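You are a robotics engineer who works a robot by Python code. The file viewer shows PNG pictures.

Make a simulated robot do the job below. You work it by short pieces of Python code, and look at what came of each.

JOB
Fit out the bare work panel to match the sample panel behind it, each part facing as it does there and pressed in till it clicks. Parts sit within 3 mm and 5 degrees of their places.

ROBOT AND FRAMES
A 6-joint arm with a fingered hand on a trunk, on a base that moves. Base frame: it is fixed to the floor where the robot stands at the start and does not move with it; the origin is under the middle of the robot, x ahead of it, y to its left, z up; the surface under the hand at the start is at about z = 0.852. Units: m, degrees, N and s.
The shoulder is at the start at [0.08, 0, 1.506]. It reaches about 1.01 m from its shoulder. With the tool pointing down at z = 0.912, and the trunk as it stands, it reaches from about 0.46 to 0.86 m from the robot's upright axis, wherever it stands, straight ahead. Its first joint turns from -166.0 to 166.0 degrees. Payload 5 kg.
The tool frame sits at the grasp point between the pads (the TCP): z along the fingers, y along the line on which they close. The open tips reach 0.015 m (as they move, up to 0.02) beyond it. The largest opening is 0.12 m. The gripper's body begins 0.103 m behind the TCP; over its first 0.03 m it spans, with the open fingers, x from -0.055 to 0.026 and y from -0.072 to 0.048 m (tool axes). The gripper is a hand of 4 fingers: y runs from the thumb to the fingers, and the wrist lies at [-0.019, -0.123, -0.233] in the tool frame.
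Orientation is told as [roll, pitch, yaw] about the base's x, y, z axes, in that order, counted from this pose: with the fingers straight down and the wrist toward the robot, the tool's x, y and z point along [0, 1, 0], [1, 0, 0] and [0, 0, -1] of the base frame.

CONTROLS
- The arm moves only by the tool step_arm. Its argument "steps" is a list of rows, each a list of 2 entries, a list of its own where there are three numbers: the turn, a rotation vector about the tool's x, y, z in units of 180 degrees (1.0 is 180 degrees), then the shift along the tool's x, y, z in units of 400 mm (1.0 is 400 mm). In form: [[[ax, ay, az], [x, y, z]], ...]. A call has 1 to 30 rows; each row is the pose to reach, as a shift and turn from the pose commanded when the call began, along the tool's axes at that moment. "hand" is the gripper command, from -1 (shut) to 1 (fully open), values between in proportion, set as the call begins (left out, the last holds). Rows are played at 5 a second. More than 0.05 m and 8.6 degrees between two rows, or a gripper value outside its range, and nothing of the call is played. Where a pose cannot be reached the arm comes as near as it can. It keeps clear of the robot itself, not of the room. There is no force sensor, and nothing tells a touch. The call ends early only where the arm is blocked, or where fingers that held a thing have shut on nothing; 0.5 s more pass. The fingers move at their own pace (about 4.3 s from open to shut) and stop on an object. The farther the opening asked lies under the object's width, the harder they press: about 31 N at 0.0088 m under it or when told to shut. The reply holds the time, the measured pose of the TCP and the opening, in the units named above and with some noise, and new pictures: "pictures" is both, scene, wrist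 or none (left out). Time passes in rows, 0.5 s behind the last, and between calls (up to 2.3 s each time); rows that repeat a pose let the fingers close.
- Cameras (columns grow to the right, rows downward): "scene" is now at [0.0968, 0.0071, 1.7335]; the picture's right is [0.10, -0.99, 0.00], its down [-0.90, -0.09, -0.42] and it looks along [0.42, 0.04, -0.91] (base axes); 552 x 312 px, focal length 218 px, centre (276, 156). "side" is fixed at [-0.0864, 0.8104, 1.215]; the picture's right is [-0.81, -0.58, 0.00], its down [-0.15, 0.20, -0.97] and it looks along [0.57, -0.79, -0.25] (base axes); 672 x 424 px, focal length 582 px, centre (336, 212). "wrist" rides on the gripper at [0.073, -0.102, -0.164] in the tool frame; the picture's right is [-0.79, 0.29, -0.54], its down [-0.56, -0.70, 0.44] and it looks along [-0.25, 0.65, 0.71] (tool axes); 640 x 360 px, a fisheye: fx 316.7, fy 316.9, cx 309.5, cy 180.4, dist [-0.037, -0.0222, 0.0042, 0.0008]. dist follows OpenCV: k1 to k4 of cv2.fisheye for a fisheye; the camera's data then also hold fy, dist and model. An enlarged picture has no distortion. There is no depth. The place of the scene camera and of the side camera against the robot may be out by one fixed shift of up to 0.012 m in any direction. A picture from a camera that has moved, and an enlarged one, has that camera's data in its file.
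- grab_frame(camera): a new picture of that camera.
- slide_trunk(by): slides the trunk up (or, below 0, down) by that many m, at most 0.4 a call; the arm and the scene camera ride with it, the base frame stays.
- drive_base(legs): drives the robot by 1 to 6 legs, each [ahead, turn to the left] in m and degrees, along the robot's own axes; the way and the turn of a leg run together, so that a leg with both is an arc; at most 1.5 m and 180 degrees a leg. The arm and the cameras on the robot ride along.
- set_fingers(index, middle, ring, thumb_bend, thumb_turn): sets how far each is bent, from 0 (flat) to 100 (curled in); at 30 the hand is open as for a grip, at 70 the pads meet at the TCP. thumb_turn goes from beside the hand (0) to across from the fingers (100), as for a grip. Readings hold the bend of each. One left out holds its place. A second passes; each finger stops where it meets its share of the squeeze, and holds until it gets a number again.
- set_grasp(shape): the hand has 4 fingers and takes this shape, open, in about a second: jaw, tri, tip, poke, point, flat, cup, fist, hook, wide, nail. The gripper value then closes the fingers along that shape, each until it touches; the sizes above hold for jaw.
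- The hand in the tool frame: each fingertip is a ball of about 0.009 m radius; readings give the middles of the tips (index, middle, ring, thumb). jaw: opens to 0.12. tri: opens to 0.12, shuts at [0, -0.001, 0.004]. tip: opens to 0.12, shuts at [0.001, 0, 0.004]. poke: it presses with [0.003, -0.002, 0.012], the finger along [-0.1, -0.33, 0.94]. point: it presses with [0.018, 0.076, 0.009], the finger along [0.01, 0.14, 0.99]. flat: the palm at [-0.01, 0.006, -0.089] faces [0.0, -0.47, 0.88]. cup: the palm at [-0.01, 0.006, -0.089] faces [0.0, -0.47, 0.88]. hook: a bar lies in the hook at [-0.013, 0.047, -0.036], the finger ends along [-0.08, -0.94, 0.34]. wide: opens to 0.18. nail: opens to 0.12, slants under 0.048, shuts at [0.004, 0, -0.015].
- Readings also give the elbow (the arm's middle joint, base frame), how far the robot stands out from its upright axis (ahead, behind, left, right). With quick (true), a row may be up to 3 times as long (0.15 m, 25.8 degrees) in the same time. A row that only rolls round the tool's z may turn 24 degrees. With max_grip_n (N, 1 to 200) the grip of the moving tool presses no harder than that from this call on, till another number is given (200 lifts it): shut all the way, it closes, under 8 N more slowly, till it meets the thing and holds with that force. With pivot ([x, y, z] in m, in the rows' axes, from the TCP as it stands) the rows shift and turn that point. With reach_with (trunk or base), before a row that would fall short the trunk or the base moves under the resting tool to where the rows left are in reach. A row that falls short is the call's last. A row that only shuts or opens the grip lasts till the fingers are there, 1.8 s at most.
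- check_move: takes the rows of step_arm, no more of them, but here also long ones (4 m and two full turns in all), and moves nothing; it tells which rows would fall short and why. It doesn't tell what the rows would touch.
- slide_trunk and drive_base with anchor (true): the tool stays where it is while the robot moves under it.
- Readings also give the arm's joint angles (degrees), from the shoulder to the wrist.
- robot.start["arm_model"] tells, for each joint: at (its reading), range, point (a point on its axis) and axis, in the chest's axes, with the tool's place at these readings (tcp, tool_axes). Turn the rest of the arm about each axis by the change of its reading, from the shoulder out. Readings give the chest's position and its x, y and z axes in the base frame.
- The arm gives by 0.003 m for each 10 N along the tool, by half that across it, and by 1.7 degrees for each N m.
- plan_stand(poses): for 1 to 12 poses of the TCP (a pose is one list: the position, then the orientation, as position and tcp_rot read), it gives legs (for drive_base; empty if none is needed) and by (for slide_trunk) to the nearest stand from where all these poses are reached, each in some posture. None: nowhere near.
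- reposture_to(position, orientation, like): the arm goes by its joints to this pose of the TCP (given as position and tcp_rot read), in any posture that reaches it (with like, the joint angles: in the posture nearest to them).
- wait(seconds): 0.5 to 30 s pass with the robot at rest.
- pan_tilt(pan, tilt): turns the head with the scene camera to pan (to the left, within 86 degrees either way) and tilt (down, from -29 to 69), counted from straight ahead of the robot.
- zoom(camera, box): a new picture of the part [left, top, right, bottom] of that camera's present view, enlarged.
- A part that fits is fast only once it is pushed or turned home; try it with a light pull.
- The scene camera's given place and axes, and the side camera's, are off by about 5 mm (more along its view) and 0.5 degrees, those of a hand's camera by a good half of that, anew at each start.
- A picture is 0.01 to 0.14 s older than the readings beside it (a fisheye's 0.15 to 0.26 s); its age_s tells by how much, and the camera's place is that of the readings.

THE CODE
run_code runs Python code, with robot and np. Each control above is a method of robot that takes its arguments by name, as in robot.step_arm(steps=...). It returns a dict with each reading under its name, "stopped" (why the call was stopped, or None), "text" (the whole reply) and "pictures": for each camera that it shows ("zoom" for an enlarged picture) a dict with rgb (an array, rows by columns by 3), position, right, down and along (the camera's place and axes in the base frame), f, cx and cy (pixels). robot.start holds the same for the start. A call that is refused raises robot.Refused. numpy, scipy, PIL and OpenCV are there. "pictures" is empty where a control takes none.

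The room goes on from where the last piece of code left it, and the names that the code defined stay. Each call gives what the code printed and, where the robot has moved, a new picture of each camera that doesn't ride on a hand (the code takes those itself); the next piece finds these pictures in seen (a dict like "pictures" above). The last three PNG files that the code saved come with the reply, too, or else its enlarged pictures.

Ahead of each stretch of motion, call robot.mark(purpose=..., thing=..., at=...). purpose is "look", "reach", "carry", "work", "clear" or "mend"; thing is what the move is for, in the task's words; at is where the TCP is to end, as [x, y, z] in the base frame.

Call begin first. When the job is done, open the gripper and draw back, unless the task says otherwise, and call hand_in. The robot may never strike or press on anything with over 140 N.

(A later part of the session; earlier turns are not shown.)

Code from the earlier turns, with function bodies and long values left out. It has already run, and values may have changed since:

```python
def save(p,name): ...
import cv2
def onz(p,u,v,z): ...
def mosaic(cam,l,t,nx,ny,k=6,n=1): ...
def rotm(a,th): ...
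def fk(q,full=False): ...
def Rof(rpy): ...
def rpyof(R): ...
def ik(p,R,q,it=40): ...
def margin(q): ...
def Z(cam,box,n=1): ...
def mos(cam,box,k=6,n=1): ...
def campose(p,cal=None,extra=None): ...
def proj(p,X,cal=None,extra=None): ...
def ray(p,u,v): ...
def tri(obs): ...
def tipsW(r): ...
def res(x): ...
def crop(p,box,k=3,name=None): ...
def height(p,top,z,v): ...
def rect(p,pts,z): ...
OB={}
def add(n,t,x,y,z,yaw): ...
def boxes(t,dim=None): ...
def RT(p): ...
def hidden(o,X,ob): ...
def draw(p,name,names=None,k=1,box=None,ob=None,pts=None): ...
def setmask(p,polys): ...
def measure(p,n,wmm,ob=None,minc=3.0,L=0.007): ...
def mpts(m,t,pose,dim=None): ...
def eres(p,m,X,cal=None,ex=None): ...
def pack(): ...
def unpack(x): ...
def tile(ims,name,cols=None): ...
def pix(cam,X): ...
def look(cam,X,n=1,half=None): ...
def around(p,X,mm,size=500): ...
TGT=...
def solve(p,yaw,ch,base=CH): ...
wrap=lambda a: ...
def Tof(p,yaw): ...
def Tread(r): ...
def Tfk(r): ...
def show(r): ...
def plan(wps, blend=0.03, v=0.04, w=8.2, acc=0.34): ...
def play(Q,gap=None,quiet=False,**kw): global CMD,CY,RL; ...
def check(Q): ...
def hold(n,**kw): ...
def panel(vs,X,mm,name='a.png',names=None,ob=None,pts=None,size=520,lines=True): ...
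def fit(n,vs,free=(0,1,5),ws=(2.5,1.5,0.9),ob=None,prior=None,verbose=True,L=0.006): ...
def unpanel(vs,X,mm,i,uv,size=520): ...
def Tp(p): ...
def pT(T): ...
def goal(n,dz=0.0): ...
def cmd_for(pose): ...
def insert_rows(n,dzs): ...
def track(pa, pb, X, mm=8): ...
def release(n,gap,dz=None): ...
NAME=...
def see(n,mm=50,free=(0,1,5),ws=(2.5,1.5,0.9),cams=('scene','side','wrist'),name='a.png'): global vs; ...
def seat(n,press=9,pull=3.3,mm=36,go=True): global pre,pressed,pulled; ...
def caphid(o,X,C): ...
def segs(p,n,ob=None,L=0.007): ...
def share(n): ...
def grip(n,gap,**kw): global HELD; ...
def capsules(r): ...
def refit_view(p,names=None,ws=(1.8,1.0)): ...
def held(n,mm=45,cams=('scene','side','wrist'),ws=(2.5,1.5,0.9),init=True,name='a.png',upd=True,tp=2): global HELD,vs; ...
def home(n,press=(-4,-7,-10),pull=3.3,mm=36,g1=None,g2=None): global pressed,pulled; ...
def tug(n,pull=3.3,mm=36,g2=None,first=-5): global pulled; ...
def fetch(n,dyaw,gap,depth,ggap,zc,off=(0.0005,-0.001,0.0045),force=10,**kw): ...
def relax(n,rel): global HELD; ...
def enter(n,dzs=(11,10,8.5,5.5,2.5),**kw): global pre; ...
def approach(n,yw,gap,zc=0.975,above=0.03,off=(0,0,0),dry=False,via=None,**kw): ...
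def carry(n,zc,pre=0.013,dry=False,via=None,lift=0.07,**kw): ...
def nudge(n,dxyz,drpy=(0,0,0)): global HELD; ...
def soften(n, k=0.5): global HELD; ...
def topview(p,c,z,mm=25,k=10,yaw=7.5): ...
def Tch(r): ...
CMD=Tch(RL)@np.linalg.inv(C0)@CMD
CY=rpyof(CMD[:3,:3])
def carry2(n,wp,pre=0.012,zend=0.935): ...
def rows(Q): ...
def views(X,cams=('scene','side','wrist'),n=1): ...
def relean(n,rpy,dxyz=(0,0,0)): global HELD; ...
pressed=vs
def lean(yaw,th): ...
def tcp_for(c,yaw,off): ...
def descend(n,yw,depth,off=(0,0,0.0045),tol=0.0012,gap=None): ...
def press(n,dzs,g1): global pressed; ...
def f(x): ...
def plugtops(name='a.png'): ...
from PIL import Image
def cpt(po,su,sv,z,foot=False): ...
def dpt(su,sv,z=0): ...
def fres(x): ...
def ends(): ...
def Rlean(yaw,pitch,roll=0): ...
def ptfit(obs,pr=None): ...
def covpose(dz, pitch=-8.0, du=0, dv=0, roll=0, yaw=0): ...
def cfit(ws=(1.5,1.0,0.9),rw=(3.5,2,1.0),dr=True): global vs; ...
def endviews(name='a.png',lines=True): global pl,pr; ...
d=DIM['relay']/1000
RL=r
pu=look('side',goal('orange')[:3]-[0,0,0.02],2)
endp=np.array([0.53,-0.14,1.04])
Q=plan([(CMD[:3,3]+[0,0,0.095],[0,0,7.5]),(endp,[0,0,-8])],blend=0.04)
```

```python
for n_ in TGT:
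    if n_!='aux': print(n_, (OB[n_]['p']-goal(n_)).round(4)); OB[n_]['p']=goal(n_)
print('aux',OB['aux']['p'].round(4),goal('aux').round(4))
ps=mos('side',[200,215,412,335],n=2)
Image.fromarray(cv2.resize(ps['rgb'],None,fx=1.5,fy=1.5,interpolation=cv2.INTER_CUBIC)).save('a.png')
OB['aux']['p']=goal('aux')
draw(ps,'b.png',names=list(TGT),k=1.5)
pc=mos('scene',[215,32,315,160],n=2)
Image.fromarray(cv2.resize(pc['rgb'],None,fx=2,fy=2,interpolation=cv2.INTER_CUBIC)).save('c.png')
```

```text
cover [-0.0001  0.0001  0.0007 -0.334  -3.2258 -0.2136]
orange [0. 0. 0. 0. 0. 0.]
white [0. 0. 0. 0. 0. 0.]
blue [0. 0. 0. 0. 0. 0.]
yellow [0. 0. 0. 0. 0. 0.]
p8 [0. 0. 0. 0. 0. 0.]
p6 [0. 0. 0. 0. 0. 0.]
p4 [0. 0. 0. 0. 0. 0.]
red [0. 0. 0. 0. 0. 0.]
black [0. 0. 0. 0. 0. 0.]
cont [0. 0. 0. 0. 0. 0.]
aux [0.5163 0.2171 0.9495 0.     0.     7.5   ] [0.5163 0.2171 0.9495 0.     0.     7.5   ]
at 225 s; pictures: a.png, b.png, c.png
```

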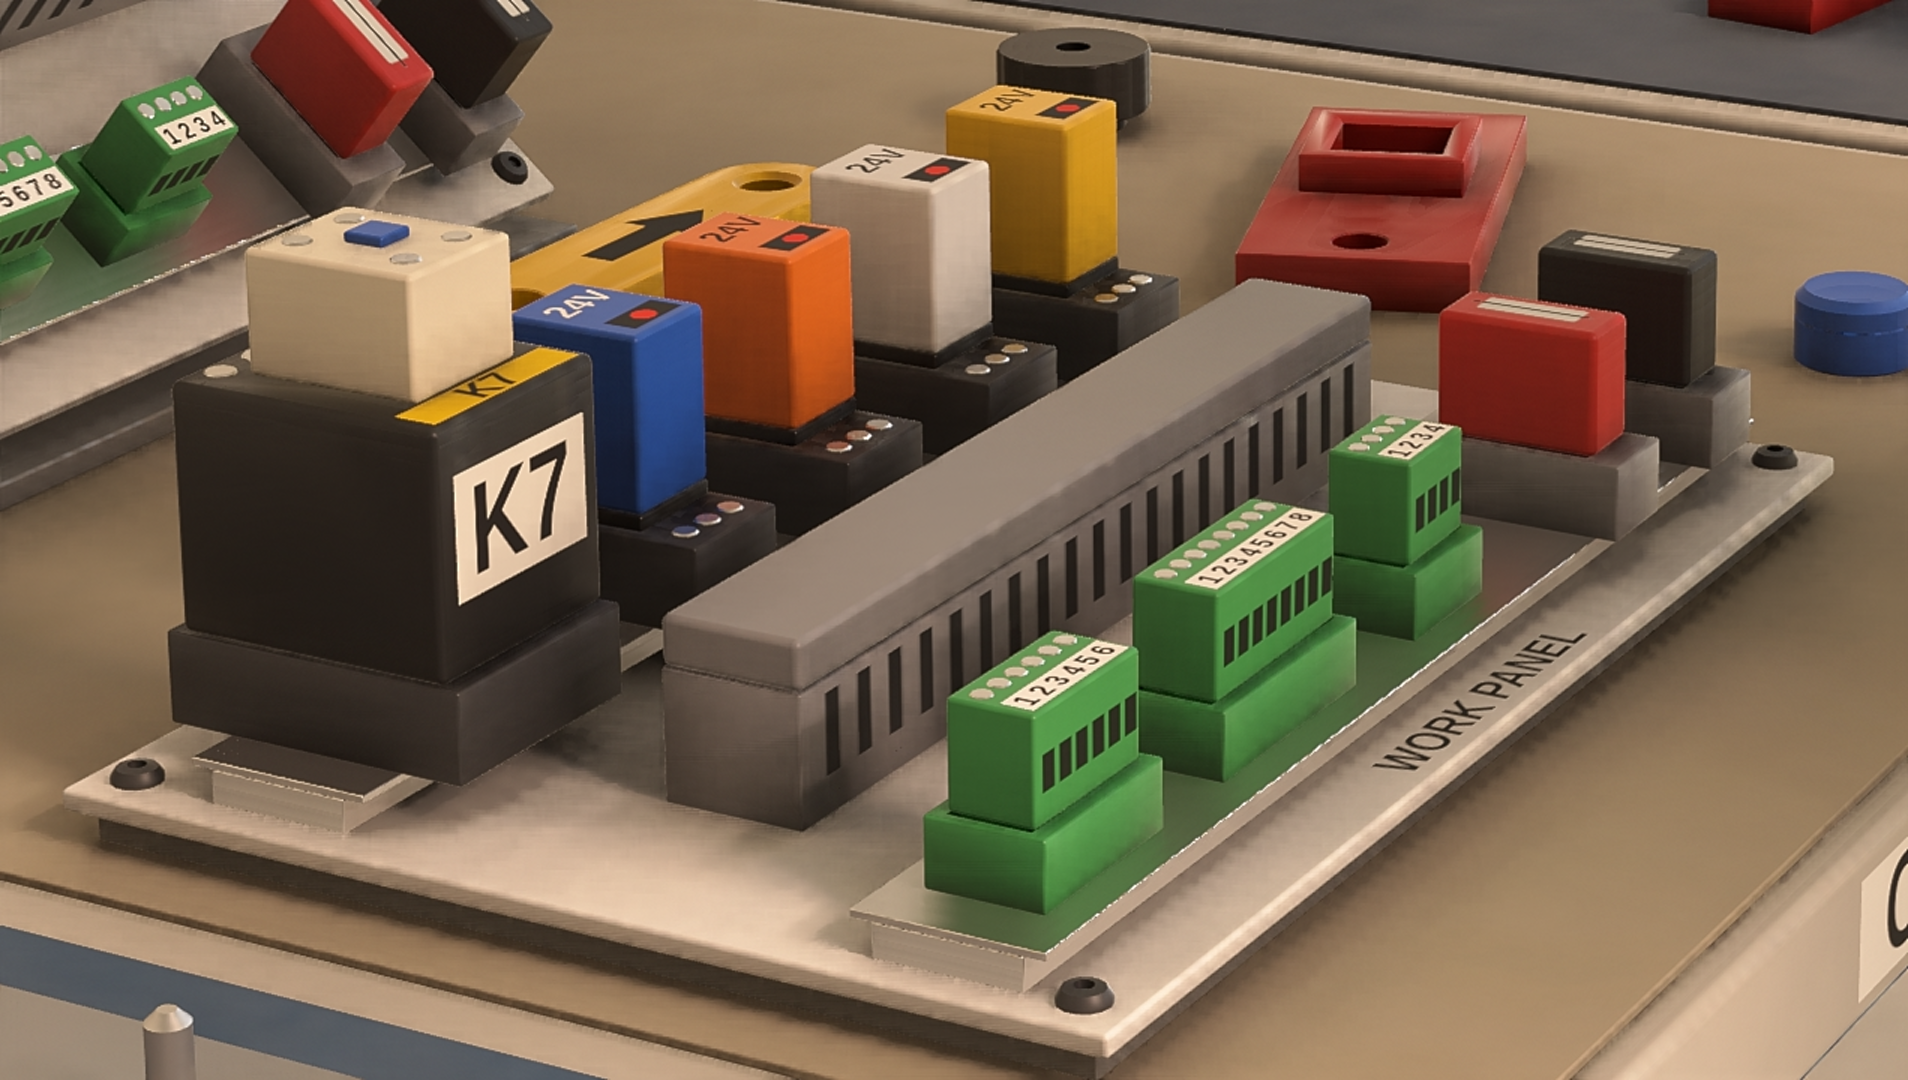

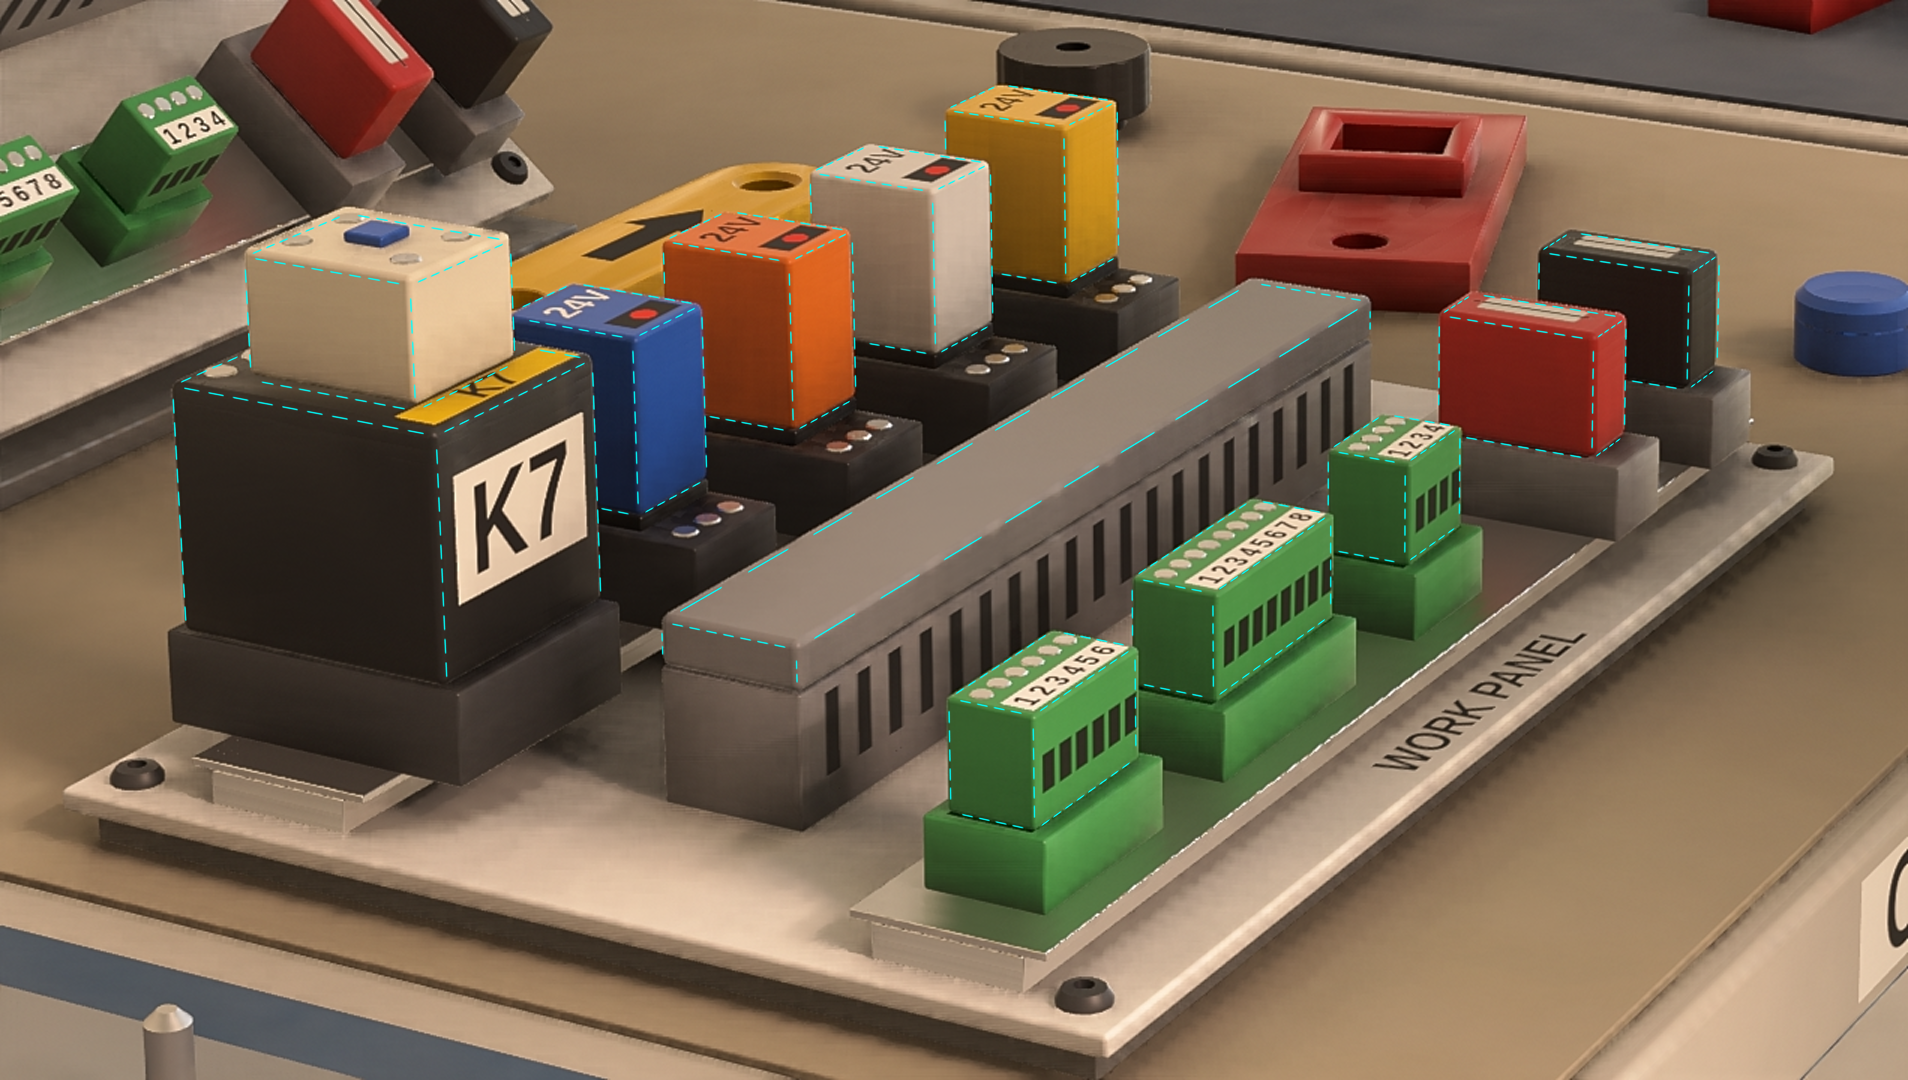

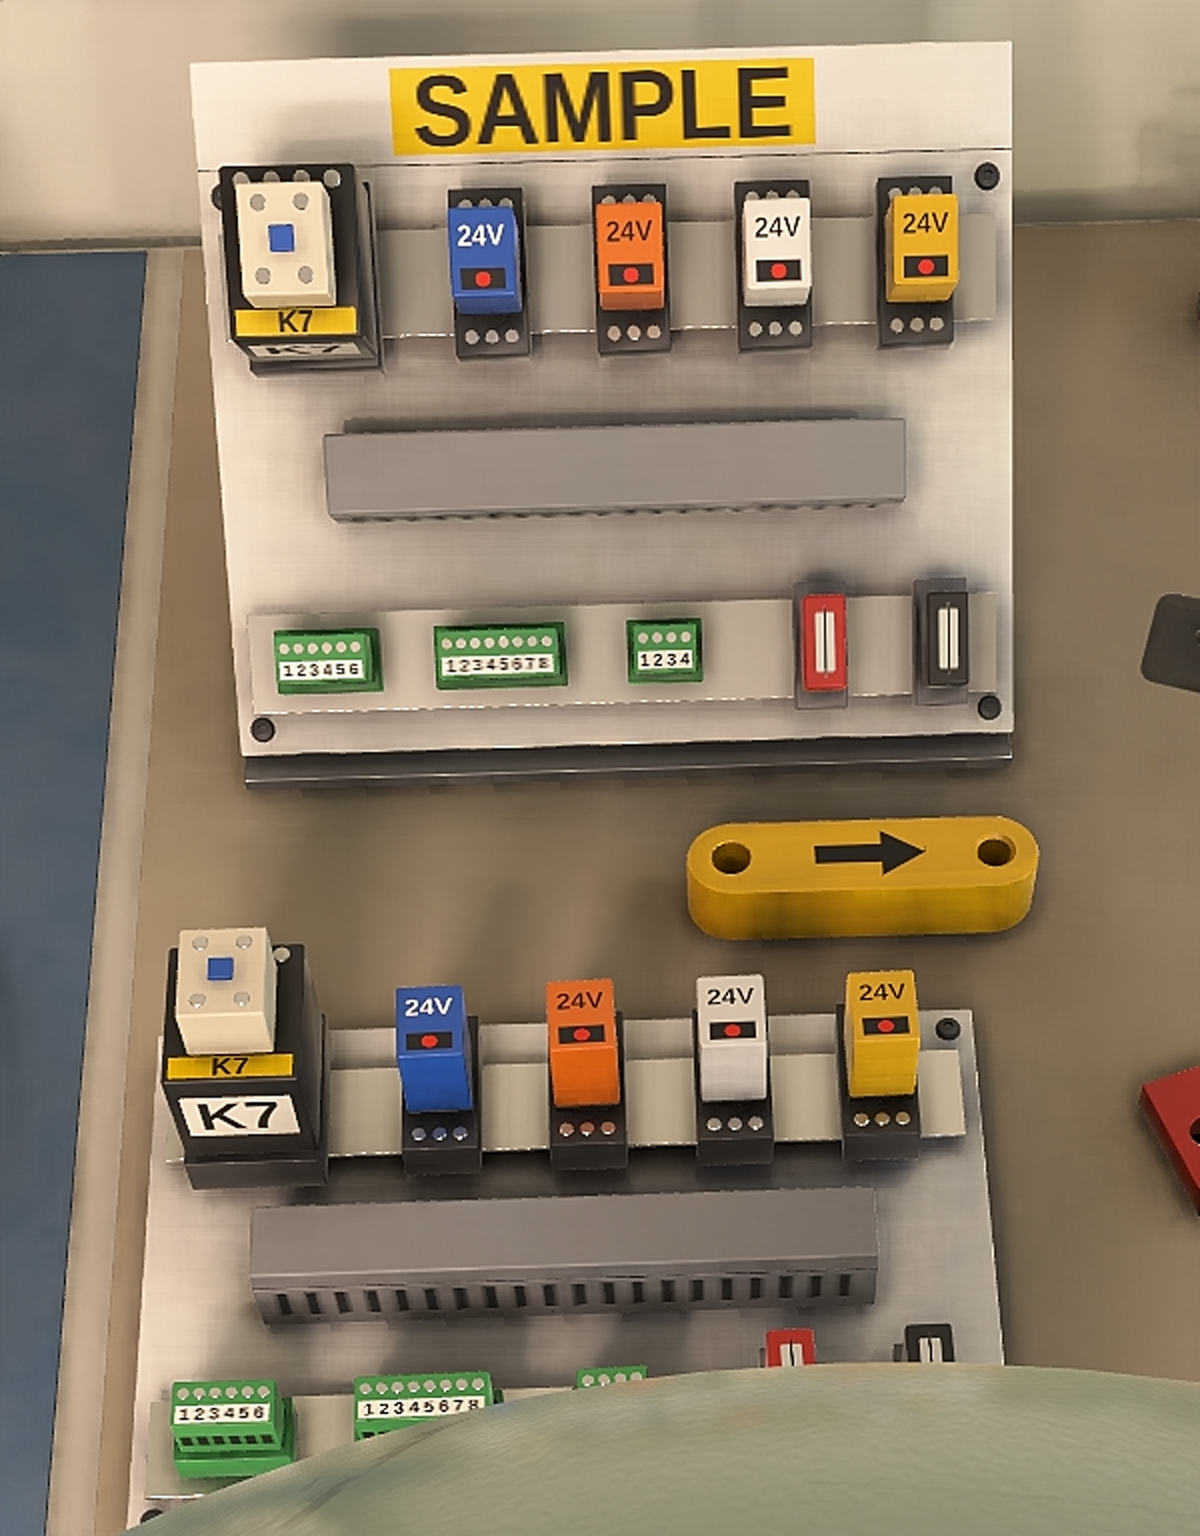

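```python
print(robot.start['pictures'].keys())
p1=robot.grab_frame(camera='side')['pictures']['side']['rgb']
s1=robot.grab_frame(camera='scene')['pictures']['scene']['rgb']
st=robot.start['pictures']
if 'side' in st:
    p0=st['side']['rgb']; df=np.clip(np.abs(cv2.GaussianBlur(p0.astype(np.float32)-p1,(3,3),0))*4,0,255).astype(np.uint8)
    tile([p0,p1,df],'a.png',cols=2)
tile([cv2.resize(st['scene']['rgb'],None,fx=2,fy=2,interpolation=cv2.INTER_CUBIC),cv2.resize(s1,None,fx=2,fy=2,interpolation=cv2.INTER_CUBIC)],'b.png',cols=1)
w=robot.grab_frame(camera='wrist')['pictures']['wrist']['rgb']; Image.fromarray(w).resize((1280,720),Image.LANCZOS).save('c.png')
```

```text
dict_keys(['scene', 'wrist', 'side'])
at 225 s; pictures: a.png, b.png, c.png
```

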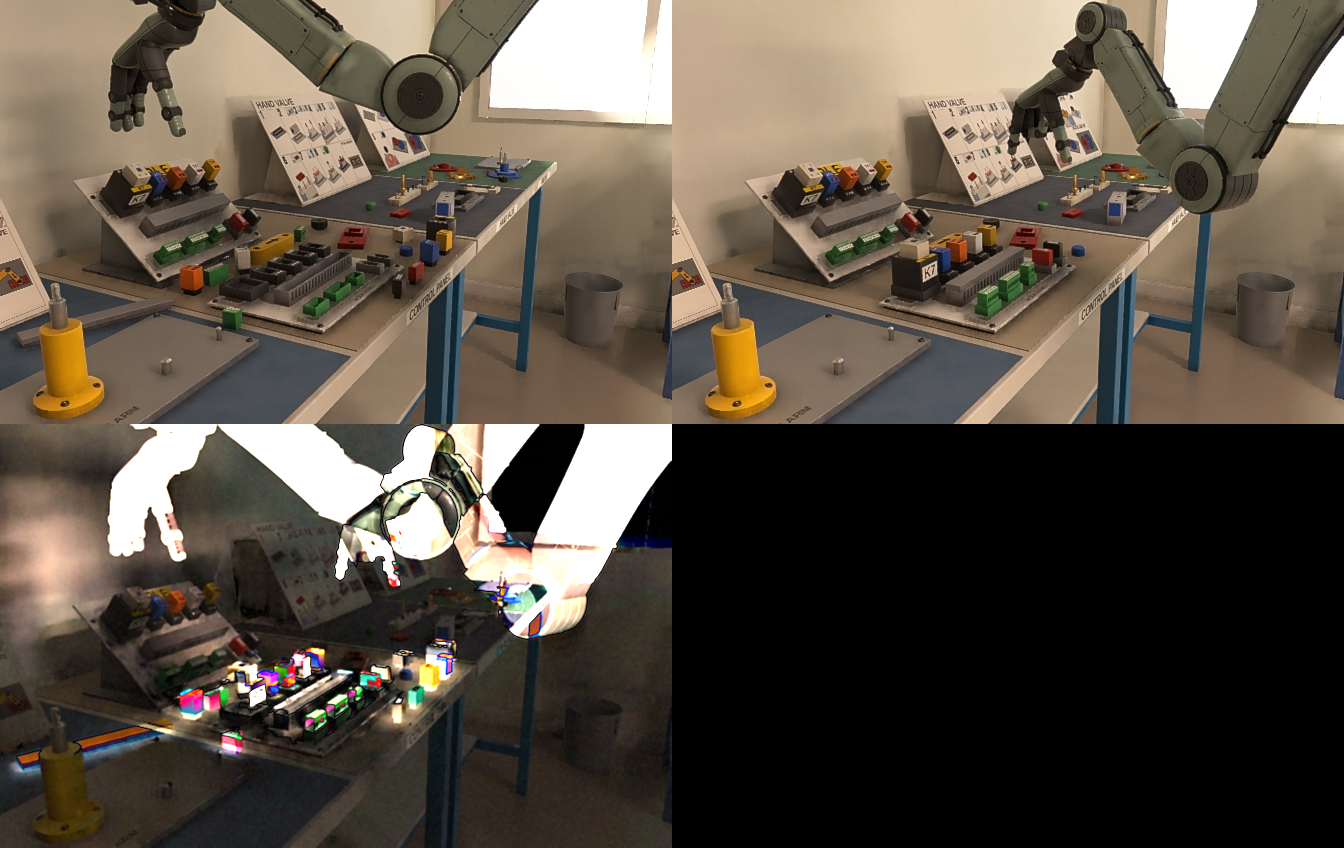

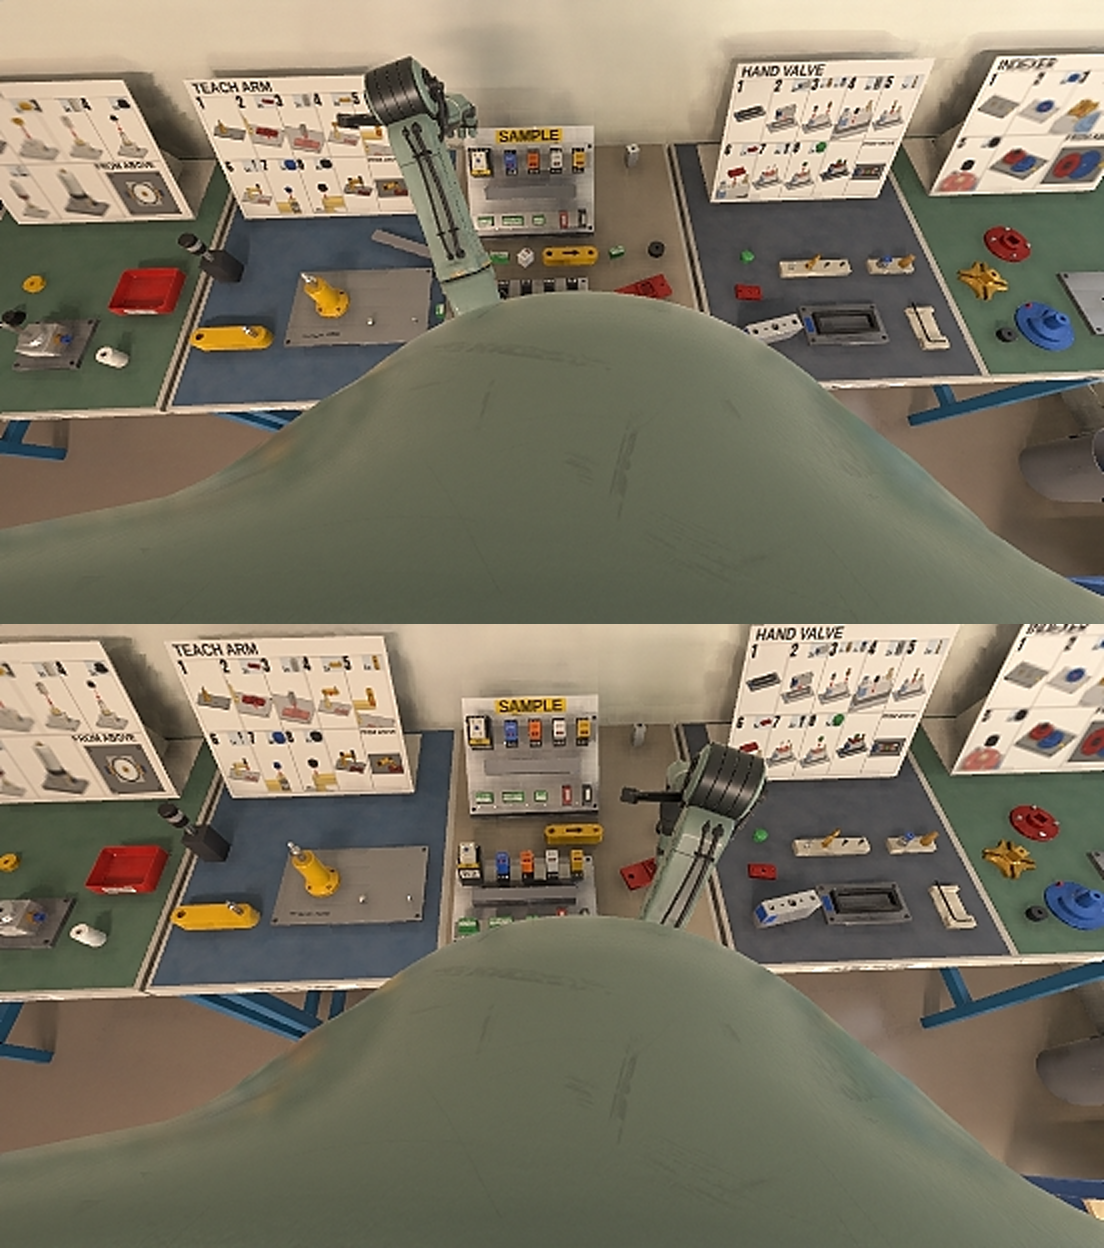

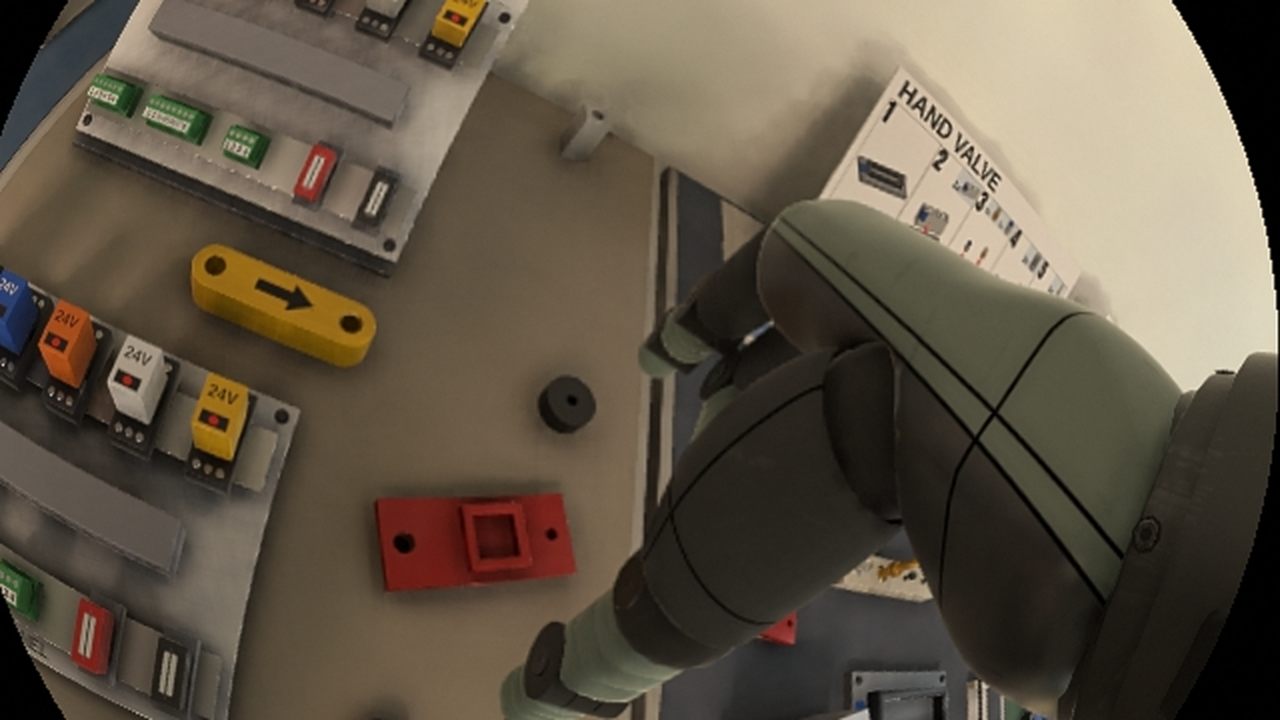

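Request:
hand_in()

```text
Handed in.
```

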